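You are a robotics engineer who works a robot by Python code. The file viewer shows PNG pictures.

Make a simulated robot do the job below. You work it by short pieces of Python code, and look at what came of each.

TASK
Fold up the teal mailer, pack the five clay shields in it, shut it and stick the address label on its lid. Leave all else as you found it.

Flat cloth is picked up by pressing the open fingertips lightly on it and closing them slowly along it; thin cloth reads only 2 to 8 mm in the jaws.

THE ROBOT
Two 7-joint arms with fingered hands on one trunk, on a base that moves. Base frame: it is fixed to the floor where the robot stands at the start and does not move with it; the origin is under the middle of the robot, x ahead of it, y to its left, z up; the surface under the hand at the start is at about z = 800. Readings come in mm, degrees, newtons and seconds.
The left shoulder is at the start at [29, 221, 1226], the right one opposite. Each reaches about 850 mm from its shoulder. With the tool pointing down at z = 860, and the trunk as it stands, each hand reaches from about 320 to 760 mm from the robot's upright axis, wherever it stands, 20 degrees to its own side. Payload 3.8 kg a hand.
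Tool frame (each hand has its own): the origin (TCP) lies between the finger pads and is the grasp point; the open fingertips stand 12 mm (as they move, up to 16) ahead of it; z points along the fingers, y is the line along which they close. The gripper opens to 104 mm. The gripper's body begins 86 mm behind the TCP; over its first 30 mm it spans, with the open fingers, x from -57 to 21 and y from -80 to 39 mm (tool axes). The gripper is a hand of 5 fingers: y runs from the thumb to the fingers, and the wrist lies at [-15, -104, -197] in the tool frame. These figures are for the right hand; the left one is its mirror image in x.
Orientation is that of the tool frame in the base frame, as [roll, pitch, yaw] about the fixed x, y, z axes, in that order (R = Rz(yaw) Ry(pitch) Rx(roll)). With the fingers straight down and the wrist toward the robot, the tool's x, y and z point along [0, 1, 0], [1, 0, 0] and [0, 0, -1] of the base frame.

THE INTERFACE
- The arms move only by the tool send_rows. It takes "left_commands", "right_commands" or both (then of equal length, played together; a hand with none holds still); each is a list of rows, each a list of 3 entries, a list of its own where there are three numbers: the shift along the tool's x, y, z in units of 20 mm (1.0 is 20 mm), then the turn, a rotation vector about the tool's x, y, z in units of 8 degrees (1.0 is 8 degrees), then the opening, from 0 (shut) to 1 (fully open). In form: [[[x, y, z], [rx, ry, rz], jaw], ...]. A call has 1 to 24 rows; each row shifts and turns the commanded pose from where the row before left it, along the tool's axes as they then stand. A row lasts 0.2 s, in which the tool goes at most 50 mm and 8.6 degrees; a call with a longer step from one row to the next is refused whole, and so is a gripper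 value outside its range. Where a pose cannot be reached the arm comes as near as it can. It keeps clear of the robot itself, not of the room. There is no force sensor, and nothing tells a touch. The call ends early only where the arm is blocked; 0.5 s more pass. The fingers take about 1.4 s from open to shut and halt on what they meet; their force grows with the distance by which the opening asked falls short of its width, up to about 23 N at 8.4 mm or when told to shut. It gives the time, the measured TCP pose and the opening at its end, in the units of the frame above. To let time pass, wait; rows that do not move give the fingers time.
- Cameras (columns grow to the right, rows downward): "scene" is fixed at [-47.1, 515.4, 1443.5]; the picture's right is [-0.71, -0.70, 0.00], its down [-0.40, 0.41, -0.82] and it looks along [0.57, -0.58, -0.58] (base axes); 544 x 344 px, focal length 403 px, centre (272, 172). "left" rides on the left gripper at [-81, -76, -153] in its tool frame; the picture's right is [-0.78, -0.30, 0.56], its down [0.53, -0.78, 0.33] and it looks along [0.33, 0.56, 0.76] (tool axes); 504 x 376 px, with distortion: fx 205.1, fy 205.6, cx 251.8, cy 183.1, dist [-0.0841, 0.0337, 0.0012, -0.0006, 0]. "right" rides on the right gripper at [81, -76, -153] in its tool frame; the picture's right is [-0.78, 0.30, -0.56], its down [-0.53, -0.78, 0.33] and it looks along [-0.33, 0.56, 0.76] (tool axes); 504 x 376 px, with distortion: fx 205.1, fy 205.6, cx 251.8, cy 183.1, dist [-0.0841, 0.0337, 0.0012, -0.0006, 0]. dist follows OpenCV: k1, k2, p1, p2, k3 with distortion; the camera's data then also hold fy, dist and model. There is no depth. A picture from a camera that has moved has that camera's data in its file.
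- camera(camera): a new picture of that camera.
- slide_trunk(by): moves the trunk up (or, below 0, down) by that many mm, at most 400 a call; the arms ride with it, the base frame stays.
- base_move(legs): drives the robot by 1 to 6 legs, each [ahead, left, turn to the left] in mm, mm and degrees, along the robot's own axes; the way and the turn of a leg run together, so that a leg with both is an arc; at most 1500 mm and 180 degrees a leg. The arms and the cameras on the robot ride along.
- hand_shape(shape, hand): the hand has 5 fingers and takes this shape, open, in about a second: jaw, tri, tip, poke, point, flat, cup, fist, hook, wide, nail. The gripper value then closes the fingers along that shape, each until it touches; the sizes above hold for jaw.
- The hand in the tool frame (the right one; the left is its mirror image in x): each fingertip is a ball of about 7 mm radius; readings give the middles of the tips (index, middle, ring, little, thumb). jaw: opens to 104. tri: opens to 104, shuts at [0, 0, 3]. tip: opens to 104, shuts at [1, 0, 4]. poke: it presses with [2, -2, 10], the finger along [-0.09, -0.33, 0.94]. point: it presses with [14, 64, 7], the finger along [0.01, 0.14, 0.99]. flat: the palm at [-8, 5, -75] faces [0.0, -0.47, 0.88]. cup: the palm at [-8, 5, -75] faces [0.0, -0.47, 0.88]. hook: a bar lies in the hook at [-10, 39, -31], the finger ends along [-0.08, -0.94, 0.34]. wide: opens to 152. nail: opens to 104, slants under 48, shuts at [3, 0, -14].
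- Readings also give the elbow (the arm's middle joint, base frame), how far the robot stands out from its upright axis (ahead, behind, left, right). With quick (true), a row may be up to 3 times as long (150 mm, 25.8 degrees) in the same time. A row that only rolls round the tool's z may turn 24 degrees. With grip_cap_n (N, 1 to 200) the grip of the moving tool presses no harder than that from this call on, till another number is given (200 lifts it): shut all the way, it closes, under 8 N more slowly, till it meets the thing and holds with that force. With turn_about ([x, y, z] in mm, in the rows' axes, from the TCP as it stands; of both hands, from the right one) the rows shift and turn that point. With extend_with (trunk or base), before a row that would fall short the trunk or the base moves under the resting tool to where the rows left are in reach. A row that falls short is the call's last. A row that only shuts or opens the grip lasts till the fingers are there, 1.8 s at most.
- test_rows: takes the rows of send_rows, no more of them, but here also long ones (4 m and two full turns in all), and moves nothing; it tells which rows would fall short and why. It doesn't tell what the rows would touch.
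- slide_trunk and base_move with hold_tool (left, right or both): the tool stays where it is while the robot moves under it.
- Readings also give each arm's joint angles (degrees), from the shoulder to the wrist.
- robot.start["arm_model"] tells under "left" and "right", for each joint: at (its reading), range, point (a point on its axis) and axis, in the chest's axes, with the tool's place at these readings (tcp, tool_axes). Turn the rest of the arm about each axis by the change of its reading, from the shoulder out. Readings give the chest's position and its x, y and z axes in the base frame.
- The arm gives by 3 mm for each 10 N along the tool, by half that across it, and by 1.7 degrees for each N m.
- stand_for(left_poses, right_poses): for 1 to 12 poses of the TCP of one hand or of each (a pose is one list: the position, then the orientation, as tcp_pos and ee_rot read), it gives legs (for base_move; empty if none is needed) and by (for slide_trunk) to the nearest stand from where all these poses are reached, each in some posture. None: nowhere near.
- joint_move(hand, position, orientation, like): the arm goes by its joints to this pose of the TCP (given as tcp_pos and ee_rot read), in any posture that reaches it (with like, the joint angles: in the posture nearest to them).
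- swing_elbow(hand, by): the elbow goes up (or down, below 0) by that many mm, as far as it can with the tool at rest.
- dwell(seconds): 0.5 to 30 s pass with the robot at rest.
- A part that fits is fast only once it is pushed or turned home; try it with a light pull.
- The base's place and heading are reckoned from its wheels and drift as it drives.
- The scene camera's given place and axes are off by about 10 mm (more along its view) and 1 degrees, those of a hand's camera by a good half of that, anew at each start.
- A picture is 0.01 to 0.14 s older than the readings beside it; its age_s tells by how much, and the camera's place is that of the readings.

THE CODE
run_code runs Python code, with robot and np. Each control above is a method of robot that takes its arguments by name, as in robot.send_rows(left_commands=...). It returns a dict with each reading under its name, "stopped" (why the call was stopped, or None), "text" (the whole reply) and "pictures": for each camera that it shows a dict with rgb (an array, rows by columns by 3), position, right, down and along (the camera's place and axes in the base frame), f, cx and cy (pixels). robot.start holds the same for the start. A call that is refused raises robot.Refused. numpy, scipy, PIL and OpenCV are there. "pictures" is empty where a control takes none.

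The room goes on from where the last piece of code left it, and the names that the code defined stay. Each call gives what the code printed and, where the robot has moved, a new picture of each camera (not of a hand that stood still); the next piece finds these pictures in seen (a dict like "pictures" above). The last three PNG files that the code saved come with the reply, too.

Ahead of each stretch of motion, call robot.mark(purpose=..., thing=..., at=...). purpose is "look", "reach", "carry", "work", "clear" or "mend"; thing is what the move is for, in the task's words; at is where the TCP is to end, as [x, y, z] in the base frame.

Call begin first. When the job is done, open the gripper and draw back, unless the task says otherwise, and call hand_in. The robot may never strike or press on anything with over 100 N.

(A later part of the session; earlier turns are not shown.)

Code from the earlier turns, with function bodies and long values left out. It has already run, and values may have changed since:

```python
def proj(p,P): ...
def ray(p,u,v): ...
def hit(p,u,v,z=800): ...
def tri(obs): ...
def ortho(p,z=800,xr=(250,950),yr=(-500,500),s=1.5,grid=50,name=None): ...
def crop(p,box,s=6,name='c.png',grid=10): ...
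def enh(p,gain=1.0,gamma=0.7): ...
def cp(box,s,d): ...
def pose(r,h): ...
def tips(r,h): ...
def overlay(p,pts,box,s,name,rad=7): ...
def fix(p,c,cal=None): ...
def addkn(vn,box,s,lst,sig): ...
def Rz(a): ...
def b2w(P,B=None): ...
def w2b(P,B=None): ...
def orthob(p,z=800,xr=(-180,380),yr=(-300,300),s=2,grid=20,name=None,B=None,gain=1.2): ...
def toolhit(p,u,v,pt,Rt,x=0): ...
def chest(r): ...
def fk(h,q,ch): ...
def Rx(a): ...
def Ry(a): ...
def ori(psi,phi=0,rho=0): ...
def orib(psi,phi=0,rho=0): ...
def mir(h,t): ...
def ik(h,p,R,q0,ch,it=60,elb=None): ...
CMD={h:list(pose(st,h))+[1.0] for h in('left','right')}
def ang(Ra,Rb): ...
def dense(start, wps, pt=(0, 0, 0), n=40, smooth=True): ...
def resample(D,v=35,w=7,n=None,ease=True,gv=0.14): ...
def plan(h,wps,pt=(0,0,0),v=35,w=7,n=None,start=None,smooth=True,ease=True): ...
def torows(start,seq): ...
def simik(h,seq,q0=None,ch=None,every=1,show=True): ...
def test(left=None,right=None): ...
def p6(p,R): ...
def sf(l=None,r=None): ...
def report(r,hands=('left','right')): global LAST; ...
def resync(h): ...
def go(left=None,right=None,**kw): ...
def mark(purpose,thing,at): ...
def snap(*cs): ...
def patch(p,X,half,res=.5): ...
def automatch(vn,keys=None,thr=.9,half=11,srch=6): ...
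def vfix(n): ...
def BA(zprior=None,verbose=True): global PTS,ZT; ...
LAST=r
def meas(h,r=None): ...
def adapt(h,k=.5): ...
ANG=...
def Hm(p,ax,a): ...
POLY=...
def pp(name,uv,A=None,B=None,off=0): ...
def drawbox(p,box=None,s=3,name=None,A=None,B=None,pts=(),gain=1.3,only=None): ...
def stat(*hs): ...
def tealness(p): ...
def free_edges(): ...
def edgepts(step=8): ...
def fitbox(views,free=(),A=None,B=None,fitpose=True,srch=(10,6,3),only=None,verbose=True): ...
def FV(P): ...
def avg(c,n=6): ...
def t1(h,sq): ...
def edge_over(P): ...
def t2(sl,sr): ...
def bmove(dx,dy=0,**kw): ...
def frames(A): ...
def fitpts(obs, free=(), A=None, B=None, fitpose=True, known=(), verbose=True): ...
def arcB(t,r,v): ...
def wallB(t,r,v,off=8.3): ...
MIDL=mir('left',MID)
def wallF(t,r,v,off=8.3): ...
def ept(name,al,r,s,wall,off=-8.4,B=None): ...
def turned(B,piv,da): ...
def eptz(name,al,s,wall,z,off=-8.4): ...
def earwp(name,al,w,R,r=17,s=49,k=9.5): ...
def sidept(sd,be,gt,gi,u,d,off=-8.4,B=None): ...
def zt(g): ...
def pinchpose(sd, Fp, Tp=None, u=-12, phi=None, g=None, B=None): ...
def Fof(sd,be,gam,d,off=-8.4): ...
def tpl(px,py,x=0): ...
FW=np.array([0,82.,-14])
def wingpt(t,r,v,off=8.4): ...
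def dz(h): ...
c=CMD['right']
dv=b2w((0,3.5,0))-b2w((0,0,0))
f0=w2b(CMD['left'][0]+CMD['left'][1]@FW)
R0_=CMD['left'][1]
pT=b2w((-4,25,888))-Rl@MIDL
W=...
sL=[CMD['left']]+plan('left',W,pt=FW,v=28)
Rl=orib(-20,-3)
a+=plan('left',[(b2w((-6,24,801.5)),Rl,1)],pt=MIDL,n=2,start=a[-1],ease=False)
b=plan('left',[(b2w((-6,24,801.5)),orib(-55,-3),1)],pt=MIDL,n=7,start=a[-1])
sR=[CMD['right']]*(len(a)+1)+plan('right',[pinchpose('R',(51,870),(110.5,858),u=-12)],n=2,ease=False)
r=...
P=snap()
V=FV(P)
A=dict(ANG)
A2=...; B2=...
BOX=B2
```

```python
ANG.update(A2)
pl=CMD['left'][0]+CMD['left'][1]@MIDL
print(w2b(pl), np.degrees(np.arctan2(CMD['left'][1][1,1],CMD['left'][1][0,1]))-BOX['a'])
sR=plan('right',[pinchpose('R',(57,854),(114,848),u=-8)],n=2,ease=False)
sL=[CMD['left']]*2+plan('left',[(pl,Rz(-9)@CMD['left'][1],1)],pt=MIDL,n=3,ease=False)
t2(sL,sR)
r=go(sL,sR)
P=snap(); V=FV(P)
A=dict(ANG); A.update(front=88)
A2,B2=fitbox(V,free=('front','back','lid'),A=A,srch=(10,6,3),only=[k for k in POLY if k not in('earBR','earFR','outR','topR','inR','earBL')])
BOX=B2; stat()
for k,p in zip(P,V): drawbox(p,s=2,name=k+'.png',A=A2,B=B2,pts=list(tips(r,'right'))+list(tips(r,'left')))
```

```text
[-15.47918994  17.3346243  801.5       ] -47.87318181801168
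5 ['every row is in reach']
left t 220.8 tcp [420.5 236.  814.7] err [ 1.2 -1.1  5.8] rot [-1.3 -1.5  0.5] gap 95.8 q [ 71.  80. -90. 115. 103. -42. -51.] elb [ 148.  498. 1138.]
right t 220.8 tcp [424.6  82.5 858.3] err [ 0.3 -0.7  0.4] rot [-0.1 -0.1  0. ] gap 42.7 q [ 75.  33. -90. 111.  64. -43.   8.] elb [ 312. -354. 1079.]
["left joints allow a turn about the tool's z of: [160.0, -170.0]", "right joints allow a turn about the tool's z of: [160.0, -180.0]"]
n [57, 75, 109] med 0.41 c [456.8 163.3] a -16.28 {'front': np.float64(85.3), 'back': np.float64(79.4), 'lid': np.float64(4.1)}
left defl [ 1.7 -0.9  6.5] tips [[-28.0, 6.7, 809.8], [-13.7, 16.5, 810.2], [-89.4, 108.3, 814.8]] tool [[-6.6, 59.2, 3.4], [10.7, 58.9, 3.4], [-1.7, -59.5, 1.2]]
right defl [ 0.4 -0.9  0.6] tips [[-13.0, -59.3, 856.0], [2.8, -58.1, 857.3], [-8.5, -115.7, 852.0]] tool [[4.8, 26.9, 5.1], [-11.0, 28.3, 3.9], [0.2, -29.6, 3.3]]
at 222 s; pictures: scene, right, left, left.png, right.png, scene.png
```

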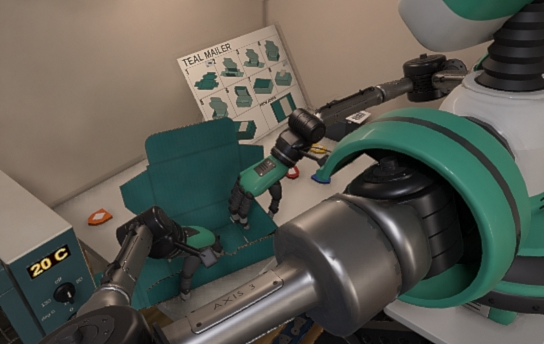

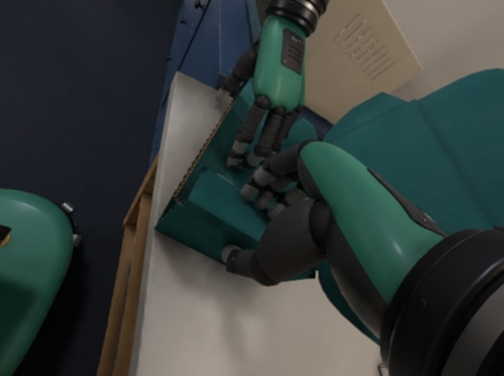

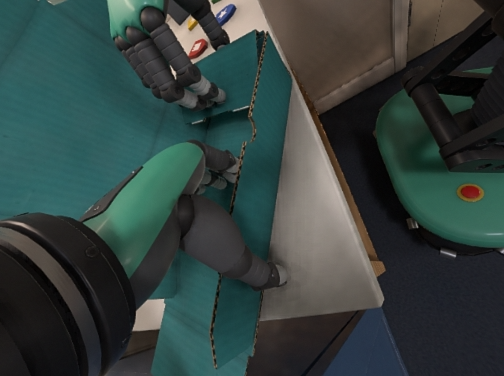

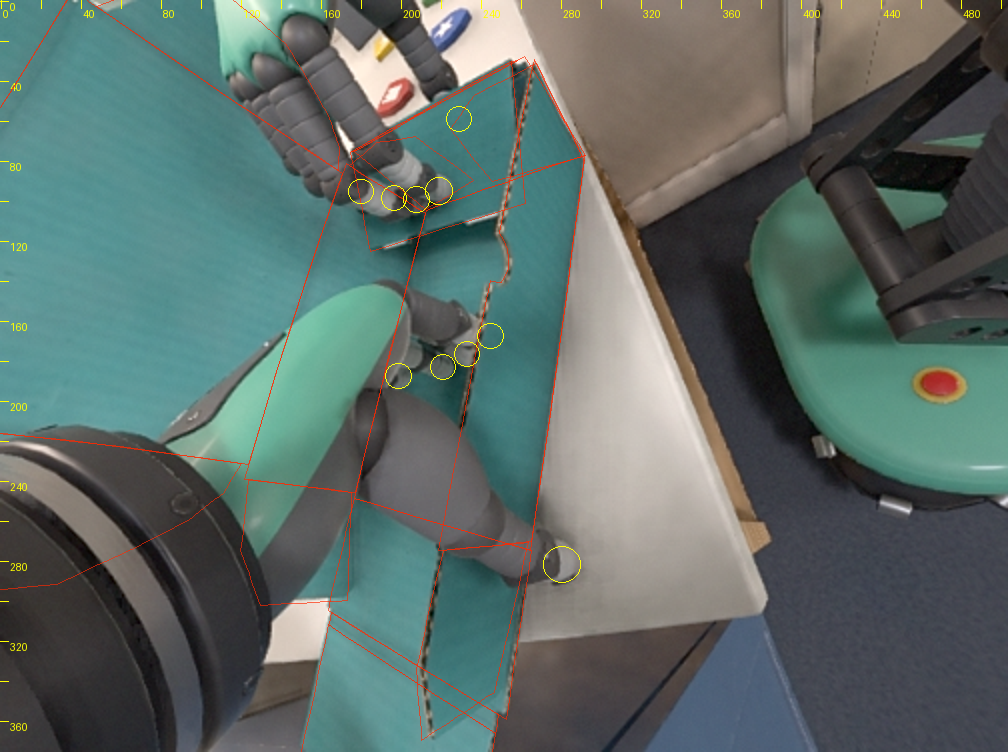

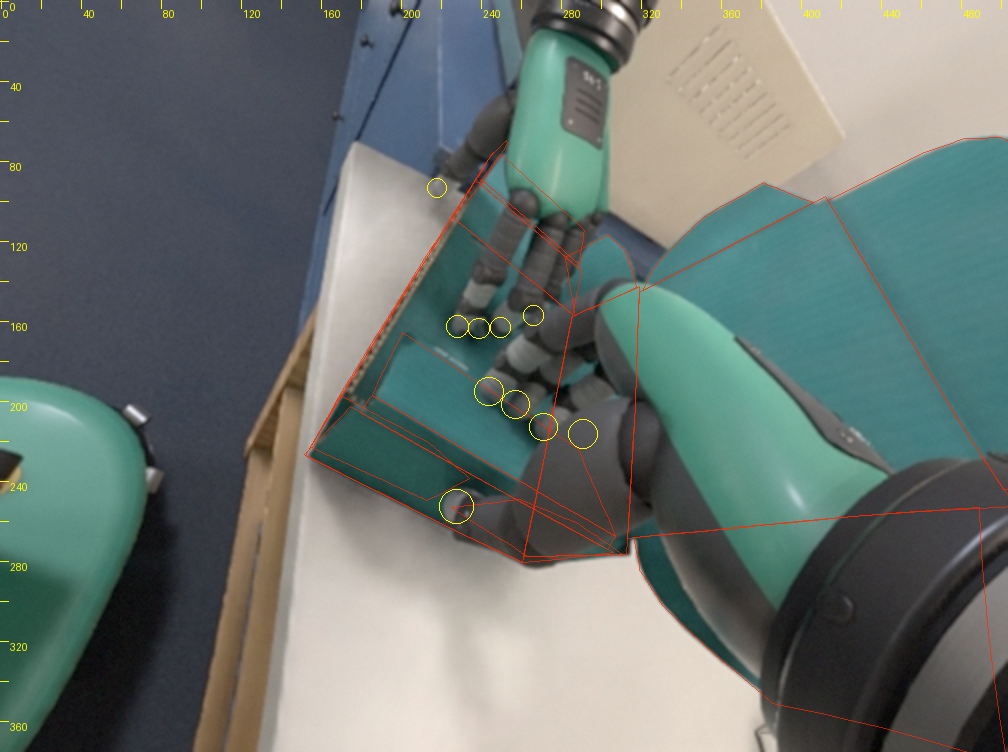

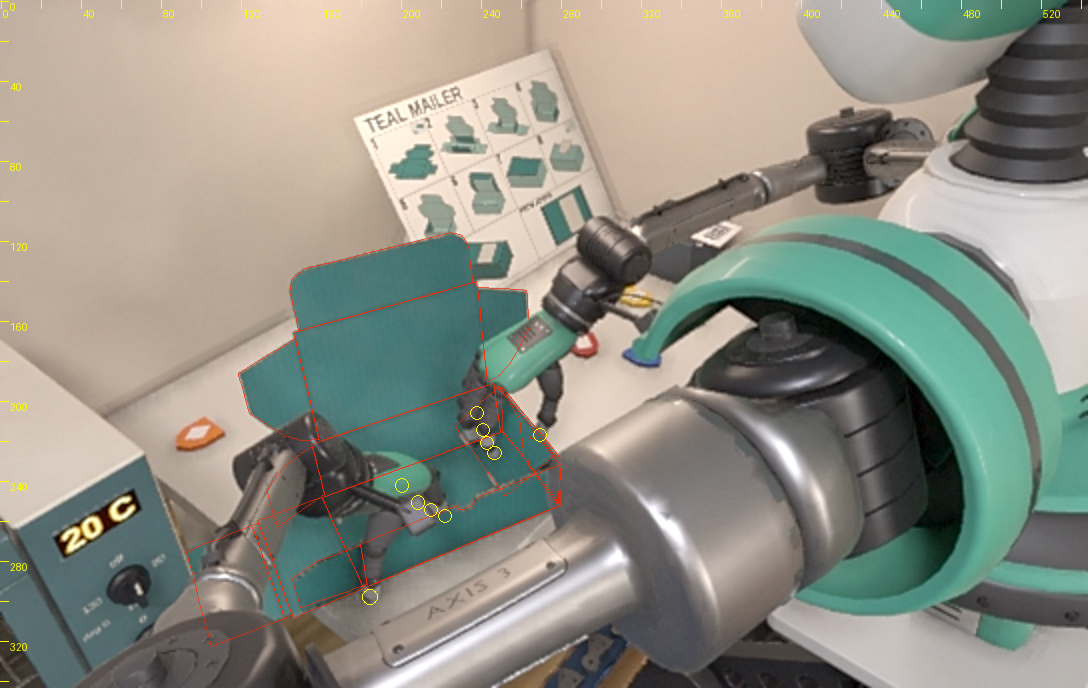

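```python
ANG.update(A2)
def ferr(Fp):
    t=w2b(tips(LAST,'right'))[:2].mean(0); return np.hypot(abs(t[1])-Fp[0],t[2]-Fp[1])
for Fp,Tp in(((62,841),(115,839)),((69,832),(116,833)),((78,826),(116,828))):
    s=plan('right',[pinchpose('R',Fp,Tp,u=-8)],n=2,ease=False); r=go(None,s); stat('right'); print(ferr(Fp))
    if dz('right')>5.5 or ferr(Fp)>7.5: break
P=snap(); V=FV(P)
A=dict(ANG); A.update(topR=65,inR=75,outR=90)
A2,B2=fitbox(V,free=('front','back','lid'),A=A,srch=(10,6,3),only=[k for k in POLY if k not in('earBR','earFR','outR','topR','inR','earBL')])
BOX=B2
for k,p in zip(P,V): drawbox(p,s=2,name=k+'.png',A=A2,B=B2,pts=list(tips(r,'right'))+list(tips(r,'left')))
```

```text
left t 225.1 tcp [420.7 235.8 814.6] err [ 1.4 -1.3  5.7] rot [-1.5 -1.3  0.6] gap 91.8 q [ 71.  80. -90. 115. 103. -42. -51.] elb [ 149.  500. 1138.]
right t 225.1 tcp [423.8  80.  849.9] err [-0.5 -0.8  3.1] rot [-0.1 -0.1 -0.1] gap 37.5 q [ 76.  31. -91. 109.  64. -46.   8.] elb [ 320. -346. 1077.]
["right joints allow a turn about the tool's z of: [160.0, -170.0]"]
right defl [-0.  -0.9  2.9] tips [[-14.3, -65.7, 846.7], [2.7, -63.6, 848.0], [-9.0, -114.6, 846.6]] tool [[6.1, 23.4, 4.0], [-10.9, 25.5, 2.9], [0.7, -25.5, 2.4]]
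6.882235694261657
left t 226.3 tcp [420.7 235.6 815.1] err [ 1.4 -1.5  6.2] rot [-1.3 -1.3  0.5] gap 92.2 q [ 71.  79. -90. 115. 103. -42. -51.] elb [ 149.  500. 1138.]
right t 226.3 tcp [423.9  75.6 842.8] err [ 0.6 -1.8  3.8] rot [-0.3 -0.2 -0.2] gap 30.2 q [ 77.  29. -92. 108.  65. -50.   8.] elb [ 327. -340. 1079.]
["right joints allow a turn about the tool's z of: [160.0, -170.0]"]
right defl [ 0.8 -2.2  4.3] tips [[-12.9, -74.4, 839.5], [4.6, -73.3, 839.8], [-7.1, -114.7, 841.1]] tool [[6.0, 19.0, 2.8], [-11.5, 20.2, 2.6], [0.1, -21.3, 2.2]]
9.063001223153055
n [53, 39, 112] med 0.38 c [456.9 163.3] a -16.15 {'front': np.float64(85.8), 'back': np.float64(80.3), 'lid': np.float64(2.9)}
at 228 s; pictures: scene, right, left.png, right.png, scene.png
```

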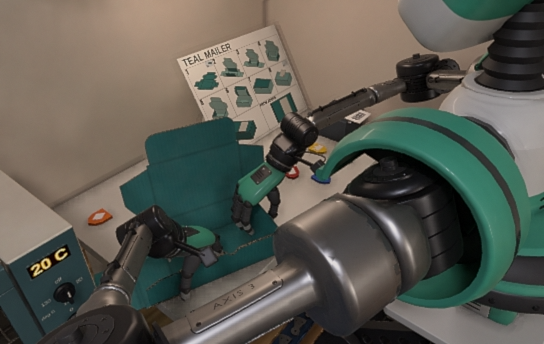

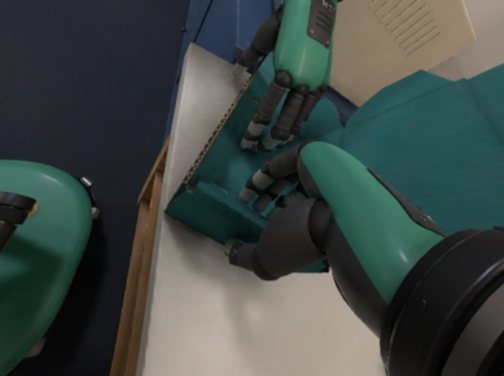

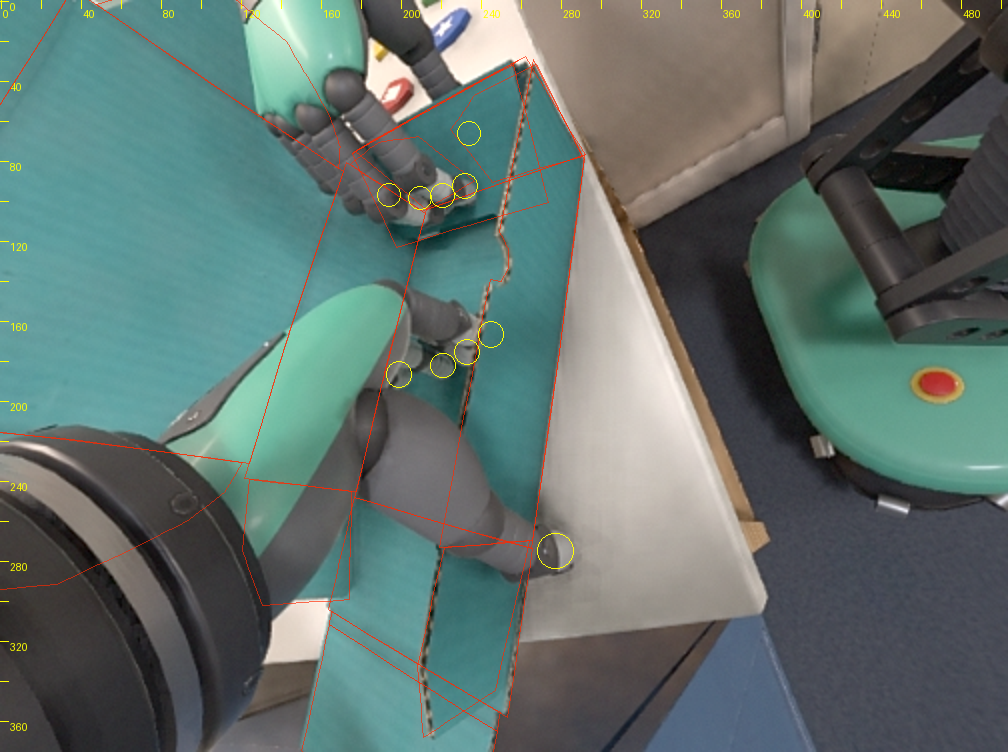

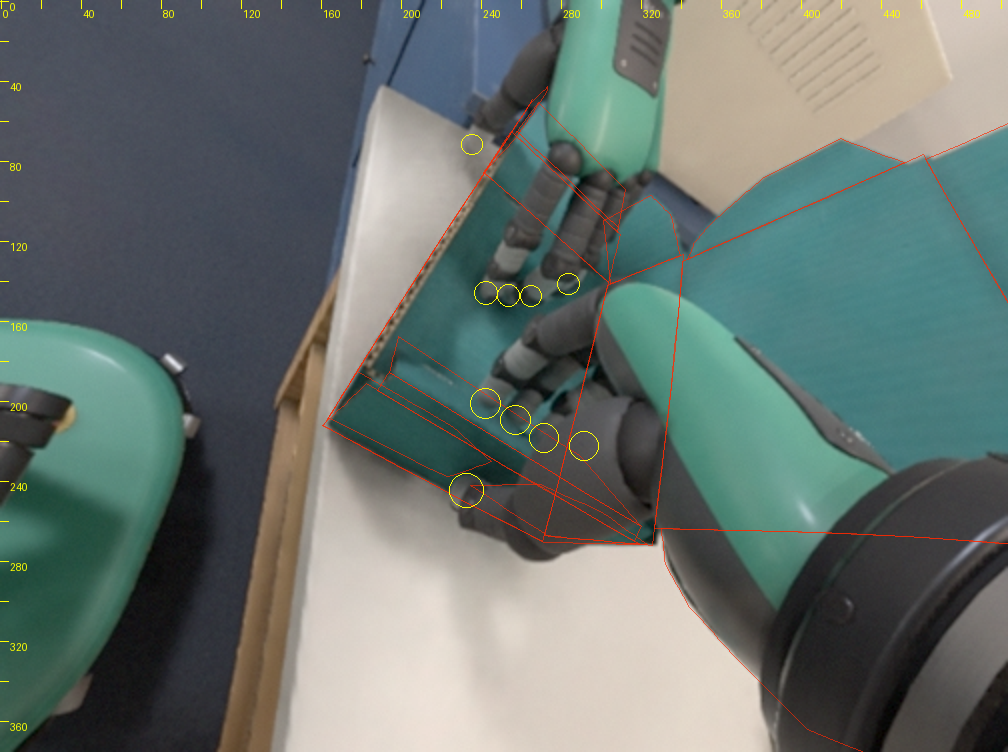

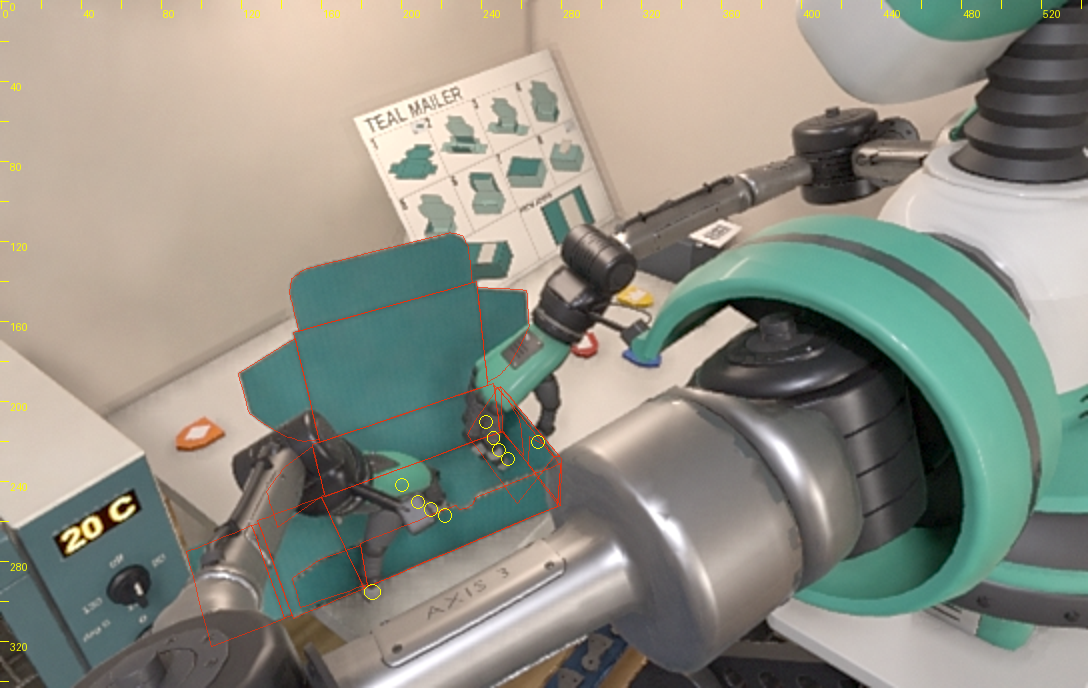

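```python
ANG.update(A2)
R90=orib(90,0)
s=plan('right',[(b2w((-8,-99,832)),R90,.17),(b2w((-8,-103,829)),R90,.07),(b2w((-8,-104.5,827)),R90,0.)],n=5,ease=False)
s+=[s[-1]]
r=go(None,s); stat('right'); print(r['right_fingertips'])
P=snap(); V=FV(P)
A=dict(ANG); A.update(topR=88,inR=90,outR=90)
A2,B2=fitbox(V,free=('front','back','lid'),A=A,srch=(10,6,3),only=[k for k in POLY if k not in('earBR','earFR','outR','topR','inR','earBL')])
BOX=B2
for k,p in zip(P,V):
    if k=='left': drawbox(p,box=(140,10,310,140),s=6,name=k+'.png',A=A2,gain=1.7)
    if k=='right': drawbox(p,box=(150,140,340,290),s=5,name=k+'.png',A=A2,gain=2.2)
    if k=='scene': drawbox(p,box=(205,170,305,270),s=9,name=k+'.png',A=A2,gain=2.2)
```

```text
left t 231.5 tcp [420.9 235.8 814.6] err [ 1.6 -1.3  5.7] rot [-1.5 -1.1  0.4] gap 92.2 q [ 71.  79. -90. 115. 103. -42. -52.] elb [ 150.  504. 1136.]
right t 231.5 tcp [420.4  68.  834.6] err [0.2 2.8 7.6] rot [ 0.5 -0.4  0.1] gap 23.6 q [ 75.  32. -92. 110.  64. -46.   7.] elb [ 319. -353. 1078.]
["right joints allow a turn about the tool's z of: [160.0, -170.0]"]
right defl [0.  2.2 7.6] tips [[-14.6, -82.6, 831.4], [2.3, -81.3, 830.4], [-8.4, -116.0, 833.6]] tool [[6.0, 19.1, 3.4], [-10.9, 20.4, 4.5], [-0.2, -14.3, 0.9]]
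[[6.0, 19.1, 3.4], [-10.9, 20.4, 4.5], [-28.3, 18.5, 0.2], [-42.7, 16.5, -11.6], [-0.2, -14.3, 0.9]]
n [57, 39, 117] med 0.44 c [456.9 163.4] a -16.31 {'front': np.float64(86.9), 'back': np.float64(81.1), 'lid': np.float64(2.2)}
at 233 s; pictures: scene, right, left.png, right.png, scene.png
```

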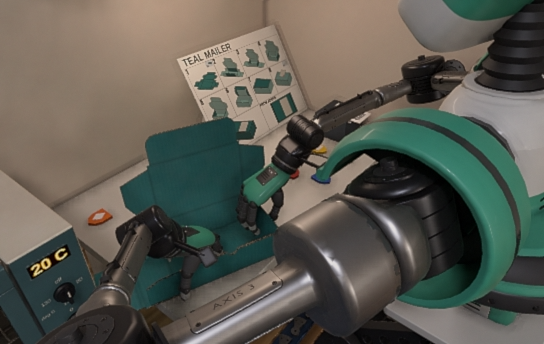

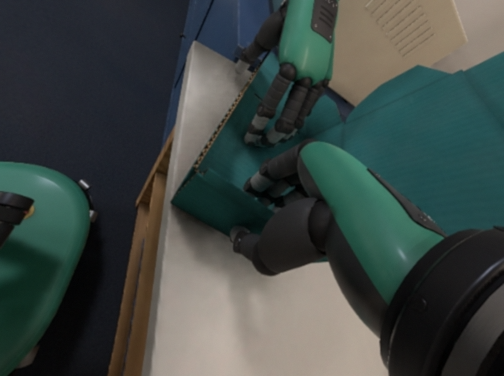

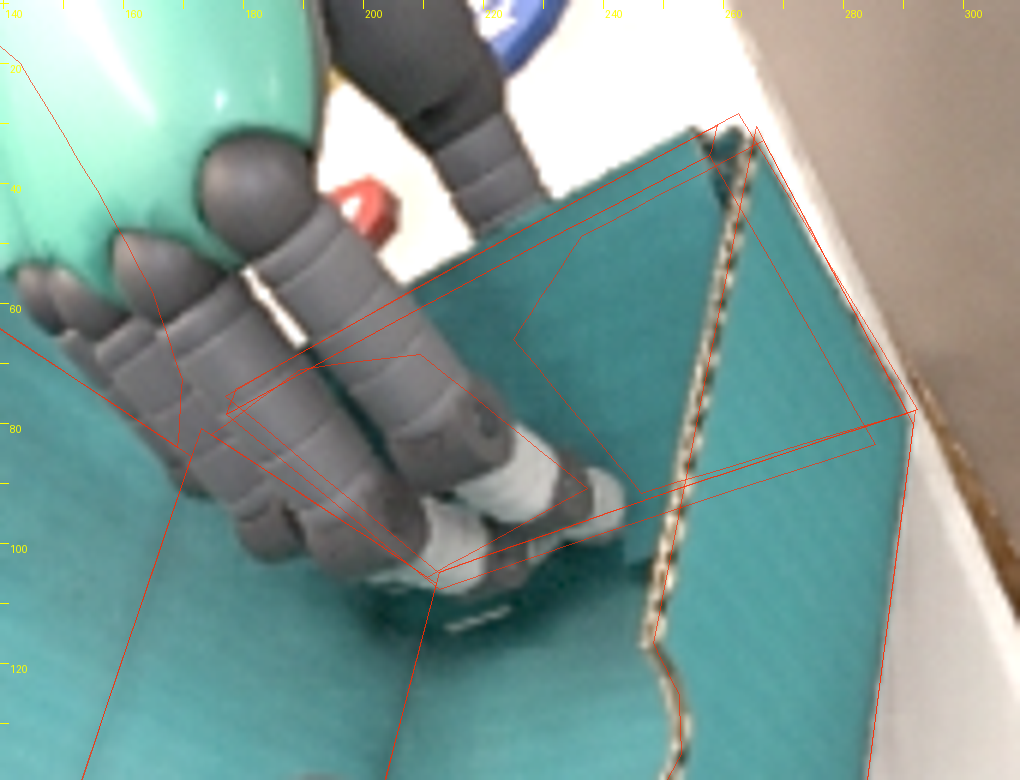

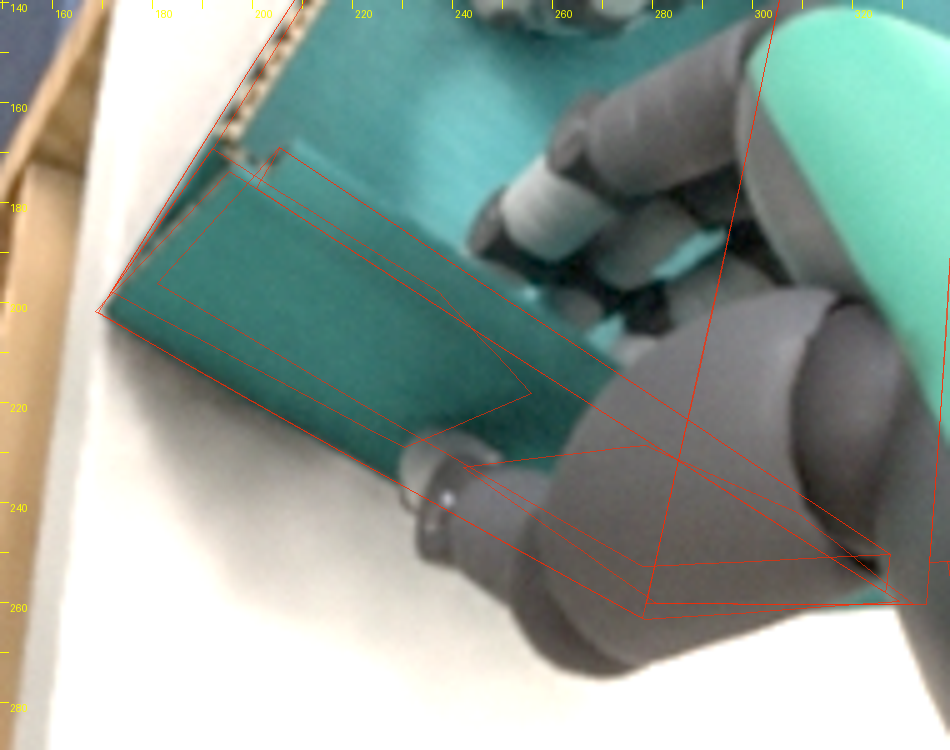

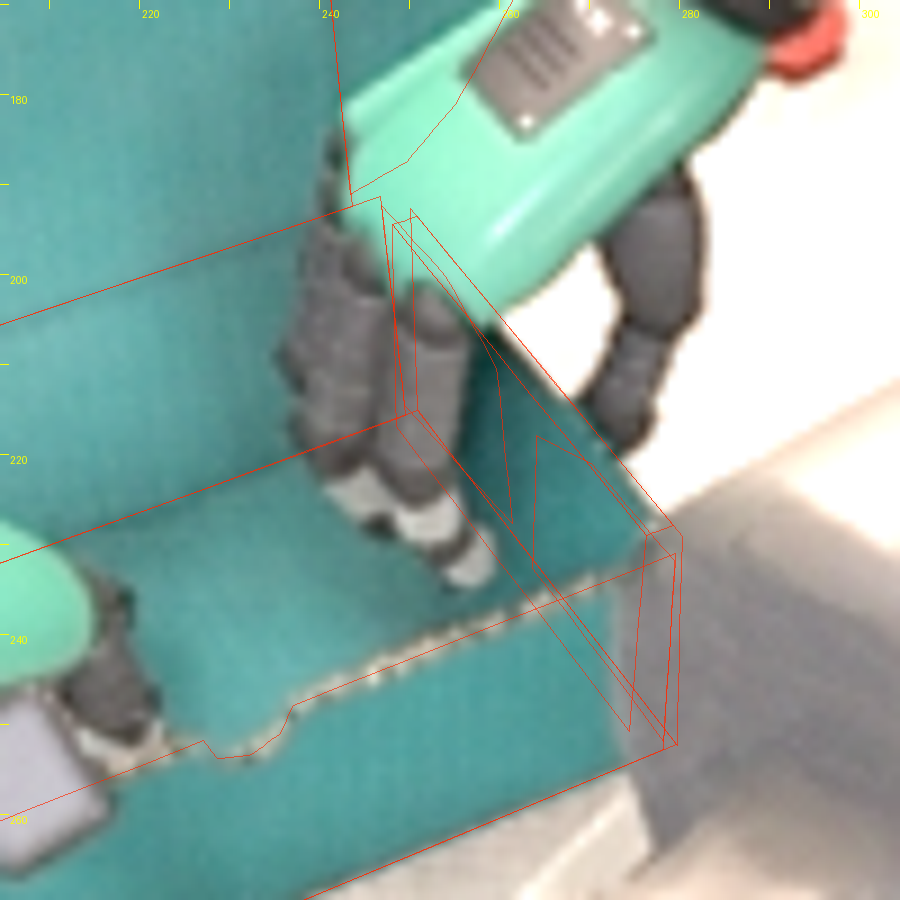

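```python
pl_,pr_,ps_=V
obs=[(pl_,'inR',(-63.5,-183),(255,31)),(pl_,'outR',(-67.5,-176),(262.5,31)),(pl_,'inR',(49,-251),(214,114.5)),(pl_,'inR',(21,-251),(224.5,111)),(pl_,'inR',(-21,-251),(243.5,102.7)),
     (pr_,'inR',(-63.5,-183),(208,167.5)),(pr_,'outR',(-67.5,-176),(195,172.5))]
A=dict(A2); A.update(topR=75,inR=88,outR=91)
A3,B3=fitpts(obs,free=('outR','topR','inR'),A=A,fitpose=False)
print(w2b(pp('inR',(0,-251),A3)),w2b(pp('inR',(0,-183),A3)))
print(r['text'])
crop(enh(pl_,2.5),(195,85,265,130),14,'left.png',grid=5)
```

```text
res [0.9 1.6 1.5 2.6 8.8 0.2 1.4] c [456.9 163.4] a -16.31 {'outR': 91.1, 'topR': 40.5, 'inR': 118.3}
[  0.         -79.17091113 810.89083242] [  -0.         -102.59572865  874.72873593]
t: 231.5
left_tcp_pos: [420.9, 235.8, 814.6]
left_ee_rot: [-178.7, -0.6, 17.1]
left_finger_gap: 92.2
left_shape: jaw
left_fingertips: [[-6.6, 59.2, 3.4], [10.7, 58.9, 3.4], [26.4, 58.6, -0.2], [43.5, 56.4, -18.4], [-0.2, -55.7, 2.3]]
left_joint angles: [70.9, 79.2, -89.9, 114.7, 103.2, -42.5, -51.5]
left_elbow: [149.6, 503.8, 1136.5]
right_tcp_pos: [420.4, 68.0, 834.6]
right_ee_rot: [179.4, 0.2, 163.9]
right_finger_gap: 23.6
right_shape: jaw
right_fingertips: [[6.0, 19.1, 3.4], [-10.9, 20.4, 4.5], [-28.3, 18.5, 0.2], [-42.7, 16.5, -11.6], [-0.2, -14.3, 0.9]]
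right_joint angles: [75.1, 32.1, -91.9, 109.5, 64.0, -46.5, 6.9]
right_elbow: [318.9, -353.3, 1078.1]
right joints allow a turn about the tool's z of: [160.0, -170.0]
trunk travel left (down, up): [-249.0, 207.0]
robot x, y, heading: [30.4, -1.6, -0.1]
stands out: [457.0, 347.0, 568.0, 409.0]
chest position: [31.5, -1.3, 1177.9]
chest axes: [[0.9937, -0.001, -0.1119], [0.001, 1.0, 0.0], [0.1119, -0.0001, 0.9937]]
at 233 s; pictures: left.png
```

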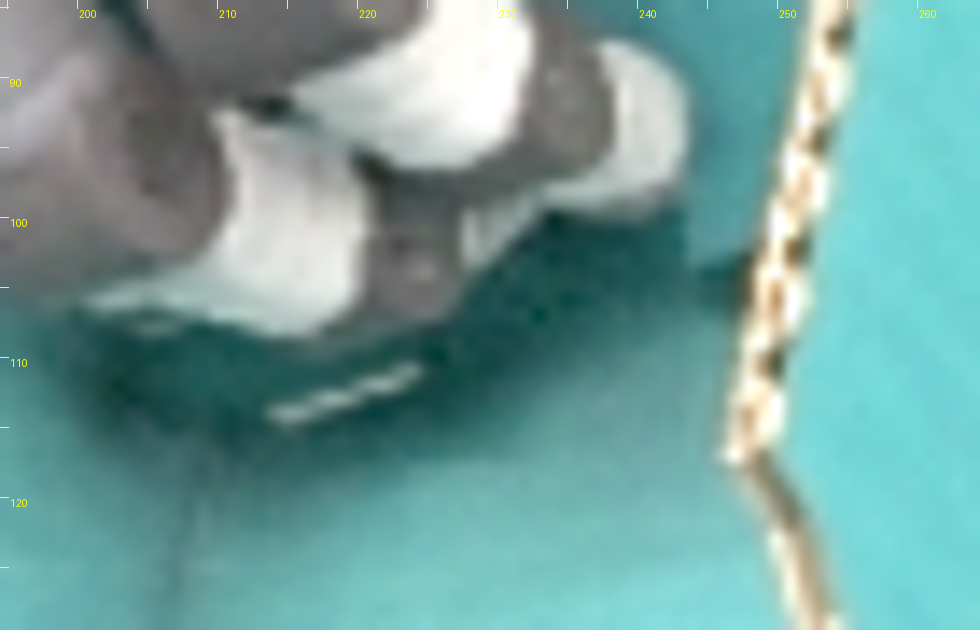

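```python
ANG.update(A2); ANG.update(topR=55,inR=105,outR=91)
IW=np.array([-6,82.,-14]); TW=np.array([0,-83.,-14])
Rw=orib(12,-5,-20)
THJ=np.array([0,-60,2.])
pH=b2w((62,147,892))-Rw@IW
W=[(b2w((-92,108,838)),orib(-54,-2),1),(b2w((-92,116,872)),orib(-35,-2,-5),1),(pH+Rw@THJ,Rw,1)]
sL=plan('left',W,pt=THJ,v=28,w=8)
for x in sL: print(w2b(x[0]+x[1]@MIDL).round(),w2b(x[0]+x[1]@THJ).round(),(x[0]+x[1]@[15,-104,-197]).round(),(x[0]+x[1]@[57,20,-90]).round(),w2b(x[0]+x[1]@[-81,-76,-153]).round())
t2(sL,None); simik('left',sL,every=3)
for tip,ph in(((66,147,853),-5),((80,119,852),-5),((63,119,852),0)):
    R=orib(12,ph,-20); p=b2w(tip)-R@IW
    print(tip,'thumb',w2b(p+R@TW).round(),'IP',w2b(p+R@[0,-66,-24.7]).round(),'MCP',w2b(p+R@[0,-46,-51.6]).round(),'DIP',w2b(p+R@[-7,79,-35]).round(),'PIP',w2b(p+R@[-8,67,-57]).round(),'wrist',(p+R@[15,-104,-197]).round())
```

```text
[-15.  17. 815.] [-91. 109. 823.] [ 404.  331. 1024.] [480. 231. 911.] [-163.   71.  979.]
[ -9.  23. 840.] [-92. 109. 846.] [ 401.  335. 1046.] [485. 239. 934.] [-160.   67. 1003.]
[  1.  38. 855.] [-92. 112. 862.] [ 402.  342. 1061.] [494. 256. 948.] [-151.   67. 1021.]
[ 10.  54. 864.] [-92. 116. 871.] [ 403.  349. 1070.] [503. 274. 955.] [-141.   67. 1033.]
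[ 18.  68. 869.] [-91. 117. 876.] [ 403.  356. 1072.] [509. 290. 957.] [-131.   69. 1040.]
[ 24.  83. 872.] [-90. 118. 879.] [ 403.  363. 1074.] [513. 307. 958.] [-120.   72. 1046.]
[ 29.  98. 874.] [-88. 118. 882.] [ 402.  370. 1075.] [515. 324. 958.] [-110.   76. 1051.]
[ 33. 114. 875.] [-86. 119. 884.] [ 401.  375. 1075.] [516. 340. 956.] [-100.   81. 1055.]
[ 35. 129. 874.] [-83. 120. 886.] [ 399.  381. 1074.] [514. 356. 953.] [ -90.   88. 1058.]
[ 36. 144. 872.] [-80. 121. 887.] [ 397.  385. 1072.] [511. 371. 949.] [ -81.   95. 1060.]
[ 36. 152. 871.] [-79. 122. 887.] [ 395.  387. 1071.] [509. 378. 947.] [ -76.   99. 1061.]
11 ['every row is in reach']
0 [419. 236. 822.] q [ 72.  80. -90. 116. 102. -44. -48.] e0.0 elb [ 146.  502. 1140.] wr [ 404.  332. 1024.]
3 [438. 253. 871.] q [ 76.  84. -87. 118. 100. -45. -26.] e0.0 elb [ 127.  507. 1155.] wr [ 403.  349. 1070.]
6 [458. 271. 882.] q [ 76.  87. -87. 117.  96. -41.  -3.] e0.0 elb [ 116.  510. 1159.] wr [ 402.  370. 1075.]
9 [473. 293. 884.] q [ 76.  89. -87. 116.  88. -38.  22.] e0.0 elb [ 105.  511. 1163.] wr [ 396.  385. 1073.]
10 [475. 297. 884.] q [ 76.  89. -87. 116.  86. -38.  27.] e0.0 elb [ 104.  511. 1163.] wr [ 395.  387. 1072.]
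(66, 147, 853) thumb [-97. 123. 864.] IP [-80. 130. 873.] MCP [-60. 143. 897.] DIP [ 64. 153. 873.] PIP [ 52. 158. 895.] wrist [ 399.  386. 1032.]
(80, 119, 852) thumb [-83.  95. 863.] IP [-66. 102. 872.] MCP [-46. 115. 896.] DIP [ 78. 125. 872.] PIP [ 66. 130. 894.] wrist [ 405.  355. 1031.]
(63, 119, 852) thumb [-100.   90.  850.] IP [-84.  97. 860.] MCP [-66. 110. 885.] DIP [ 59. 124. 872.] PIP [ 46. 128. 893.] wrist [ 372.  356. 1017.]
at 235 s; pictures: scene
```

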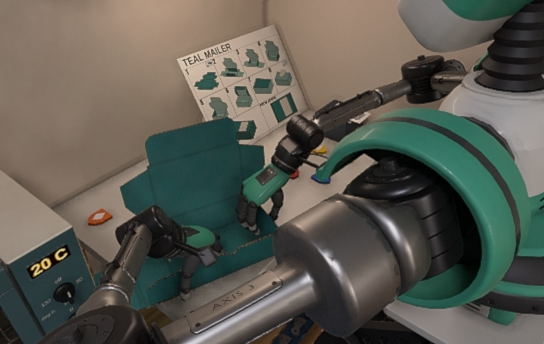

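```python
mark('reach','teal mailer front and back walls',b2w((80,119,852))-orib(7,-6,-20)@IW)
r=go(sL,None)
r=robot.hand_shape(shape='wide',hand='left'); CMD['left'][2]=1.; report(r)
a=plan('left',[(b2w((66,146,868)),orib(12,-6,-20),1),(b2w((69,143,853)),orib(11,-6.5,-20),1),(b2w((80,120,852)),orib(7,-6,-20),1)],pt=IW,v=14)
r=go(a,None)
P=snap(); V=FV(P)
A=dict(ANG); A.update(front=88)
A2,B2=fitbox(V,free=('front','back','lid','earBL'),A=A,srch=(10,6,3),only=[k for k in POLY if k not in('earBR','earFR','outR','topR','inR')])
BOX=B2; stat()
for k,p in zip(P,V): drawbox(p,s=2,name=k+'.png',A=A2,B=B2,pts=list(tips(r,'right'))+list(tips(r,'left')))
```

```text
left t 239.0 tcp [477.6 296.7 884.8] err [2.3 0.1 1.2] rot [ 0.  -0.  -0.2] gap 97.3 q [ 73.  89. -83. 116.  86. -38.  27.] elb [ 108.  511. 1164.]
right t 239.0 tcp [420.6  67.8 834.3] err [0.4 2.6 7.3] rot [ 0.4 -0.2 -0. ] gap 22.8 q [ 75.  32. -92. 110.  64. -47.   7.] elb [ 319. -353. 1078.]
["left joints allow a turn about the tool's z of: [180.0, -150.0]"]
left t 240.2 tcp [477.5 296.8 884.8] err [2.2 0.2 1.2] rot [ 0.  -0.  -0.2] gap 150.6 q [ 73.  89. -83. 116.  86. -38.  27.] elb [ 108.  511. 1164.]
right t 240.2 tcp [420.5  67.9 834.3] err [0.3 2.7 7.3] rot [ 0.4 -0.2 -0. ] gap 22.9 q [ 75.  32. -92. 110.  64. -47.   7.] elb [ 319. -353. 1078.]
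left t 241.9 tcp [486.  275.6 845.9] err [-0.1  2.3  1. ] rot [ 0.2 -0.3  0.3] gap 151.6 q [ 73.  82. -89. 111.  86. -35.  23.] elb [ 138.  506. 1148.]
right t 241.9 tcp [420.4  67.9 834.2] err [0.2 2.7 7.2] rot [ 0.4 -0.1  0.1] gap 22.7 q [ 75.  32. -92. 109.  64. -46.   7.] elb [ 313. -350. 1078.]
["left joints allow a turn about the tool's z of: [170.0, -160.0]"]
n [34, 78, 120] med 0.40 c [457.2 162. ] a -17.54 {'front': np.float64(86.5), 'back': np.float64(82.2), 'lid': np.float64(0.0), 'earBL': np.float64(29.0)}
left defl [-0.9  1.4  0.6] tips [[76.7, 127.2, 853.1], [74.8, 140.2, 846.3], [-89.3, 112.1, 867.8]] tool [[-4.5, 83.0, -14.3], [10.2, 83.3, -12.4], [-0.6, -84.2, -14.8]]
right defl [0.  2.6 7.2] tips [[-11.2, -83.6, 831.0], [3.1, -82.6, 831.1], [-6.0, -115.6, 832.8]] tool [[4.1, 17.3, 3.3], [-10.3, 17.9, 3.2], [-0.3, -14.8, 1.3]]
at 242 s; pictures: scene, left, left.png, right.png, scene.png
```

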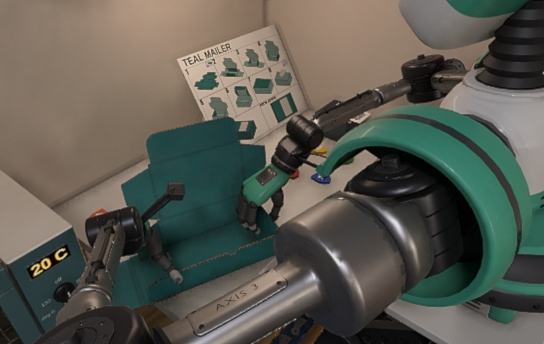

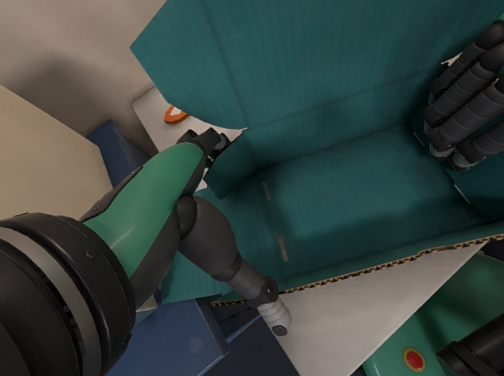

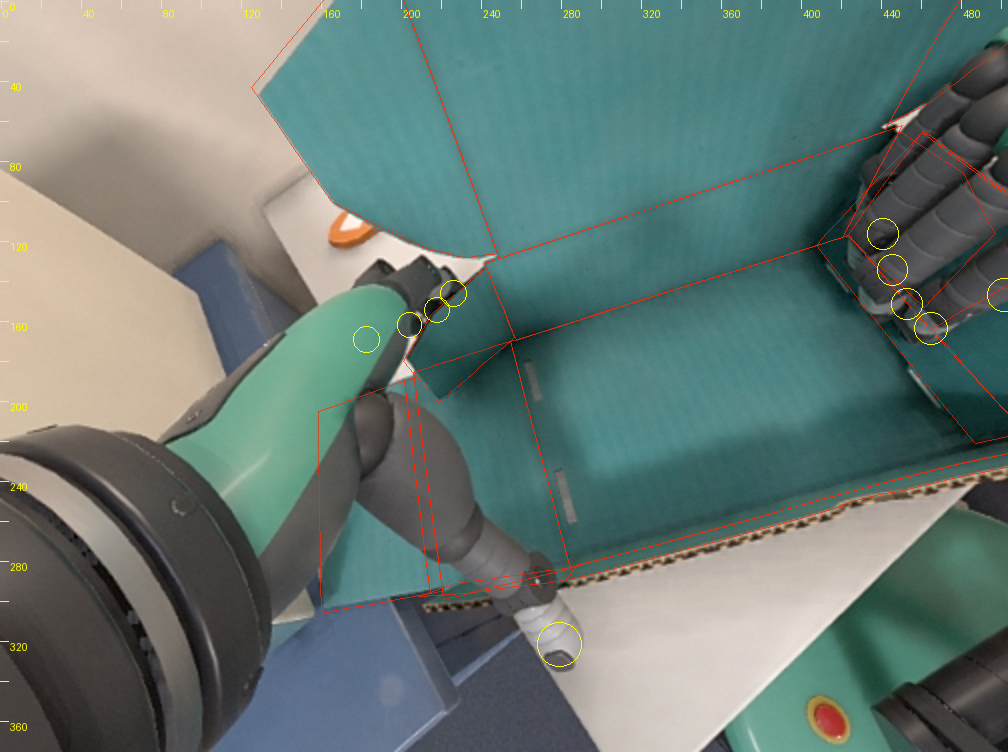

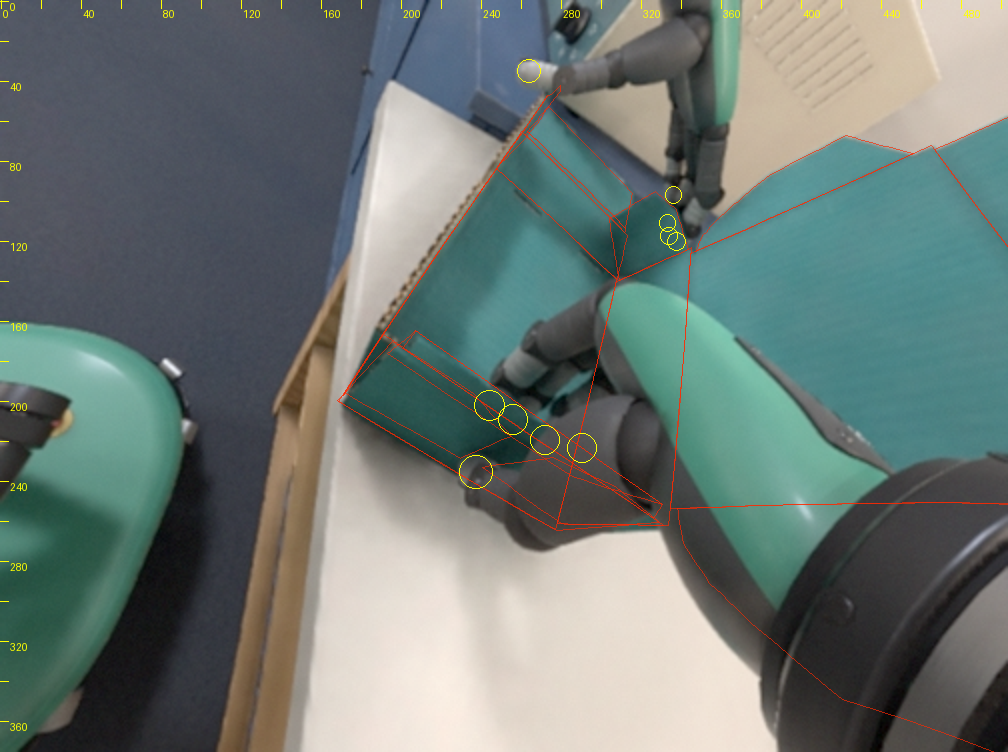

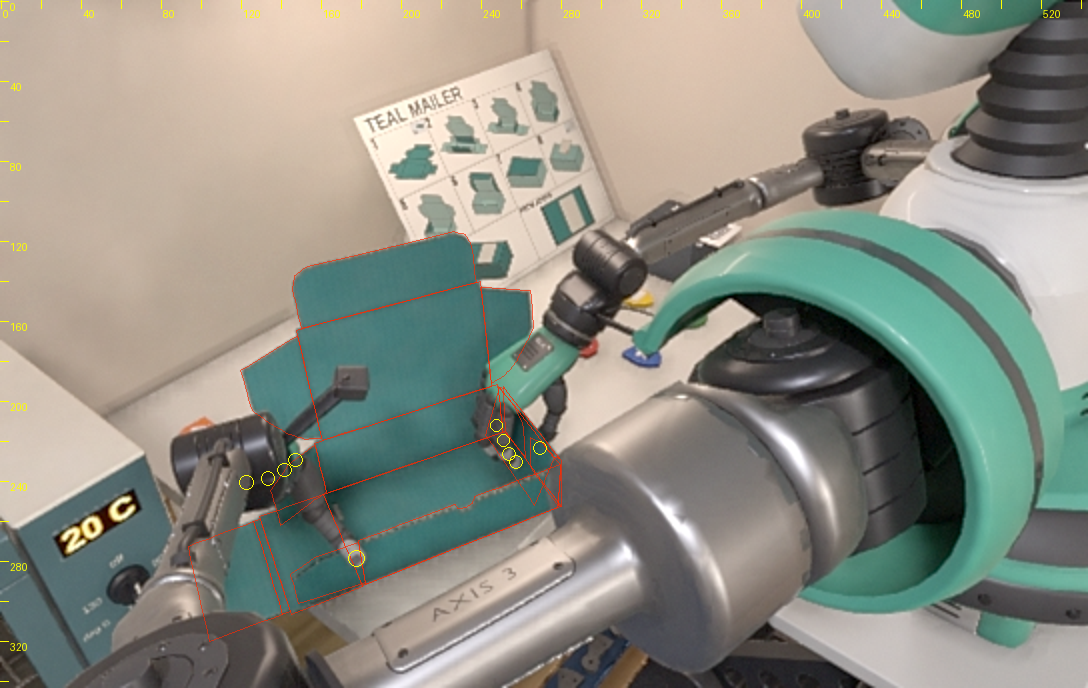

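```python
ANG.update(A2)
a=plan('left',[(b2w((78,118,852)),orib(7,-6,-20),1)],pt=IW,n=2,ease=False)
b=plan('left',[(b2w((70,118,851)),orib(7,-3,-20),1),(b2w((63,118,850.5)),orib(7,0,-20),1)],pt=IW,n=4,start=a[-1],ease=False)
sR=plan('right',[(b2w((-7,-96,835)),orib(90,0),.27)],n=3,ease=False)
mark('work','teal mailer front and back walls',b[-1][0])
r=go(a+[a[-1]]+b,sR)
P=snap(); V=FV(P)
A=dict(ANG); A.update(front=89,back=88,earBL=42)
A2,B2=fitbox(V,free=('front','back','lid','earBL'),A=A,srch=(10,6,3),only=[k for k in POLY if k not in('earBR','earFR','outR','topR','inR')])
BOX=B2; stat()
for k,p in zip(P,V): drawbox(p,s=2,name=k+'.png',A=A2,B=B2,pts=list(tips(r,'right'))+list(tips(r,'left')))
```

```text
left t 243.9 tcp [475.2 272.2 843.9] err [2.8 0.9 8.6] rot [ 0.3  1.  -0. ] gap 152.1 q [ 71.  85. -90. 115.  81. -28.  26.] elb [ 122.  509. 1153.]
right t 243.9 tcp [421.7  72.5 835.7] err [ 0.1 -0.1  0.7] rot [ 0.1 -0.   0. ] gap 29.2 q [ 75.  31. -92. 109.  63. -48.  10.] elb [ 319. -348. 1078.]
["left joints allow a turn about the tool's z of: [0.0, 0.0]", "right joints allow a turn about the tool's z of: [160.0, -170.0]"]
n [40, 73, 115] med 0.81 c [456.5 162.9] a -16.93 {'front': np.float64(82.9), 'back': np.float64(90.6), 'lid': np.float64(-0.6), 'earBL': np.float64(32.5)}
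left defl [2.7 1.6 9.6] tips [[68.9, 118.6, 858.6], [67.5, 133.0, 850.6], [-97.5, 104.9, 861.4]] tool [[-6.1, 83.0, -15.0], [10.2, 83.3, -12.4], [-1.5, -83.9, -16.5]]
right defl [0.3 0.2 1.9] tips [[-11.3, -76.5, 833.1], [3.4, -75.8, 832.0], [-7.3, -116.4, 834.0]] tool [[4.5, 20.1, 2.6], [-10.2, 20.9, 3.7], [0.1, -19.8, 1.7]]
at 244 s; pictures: scene, right, left, left.png, right.png, scene.png
```

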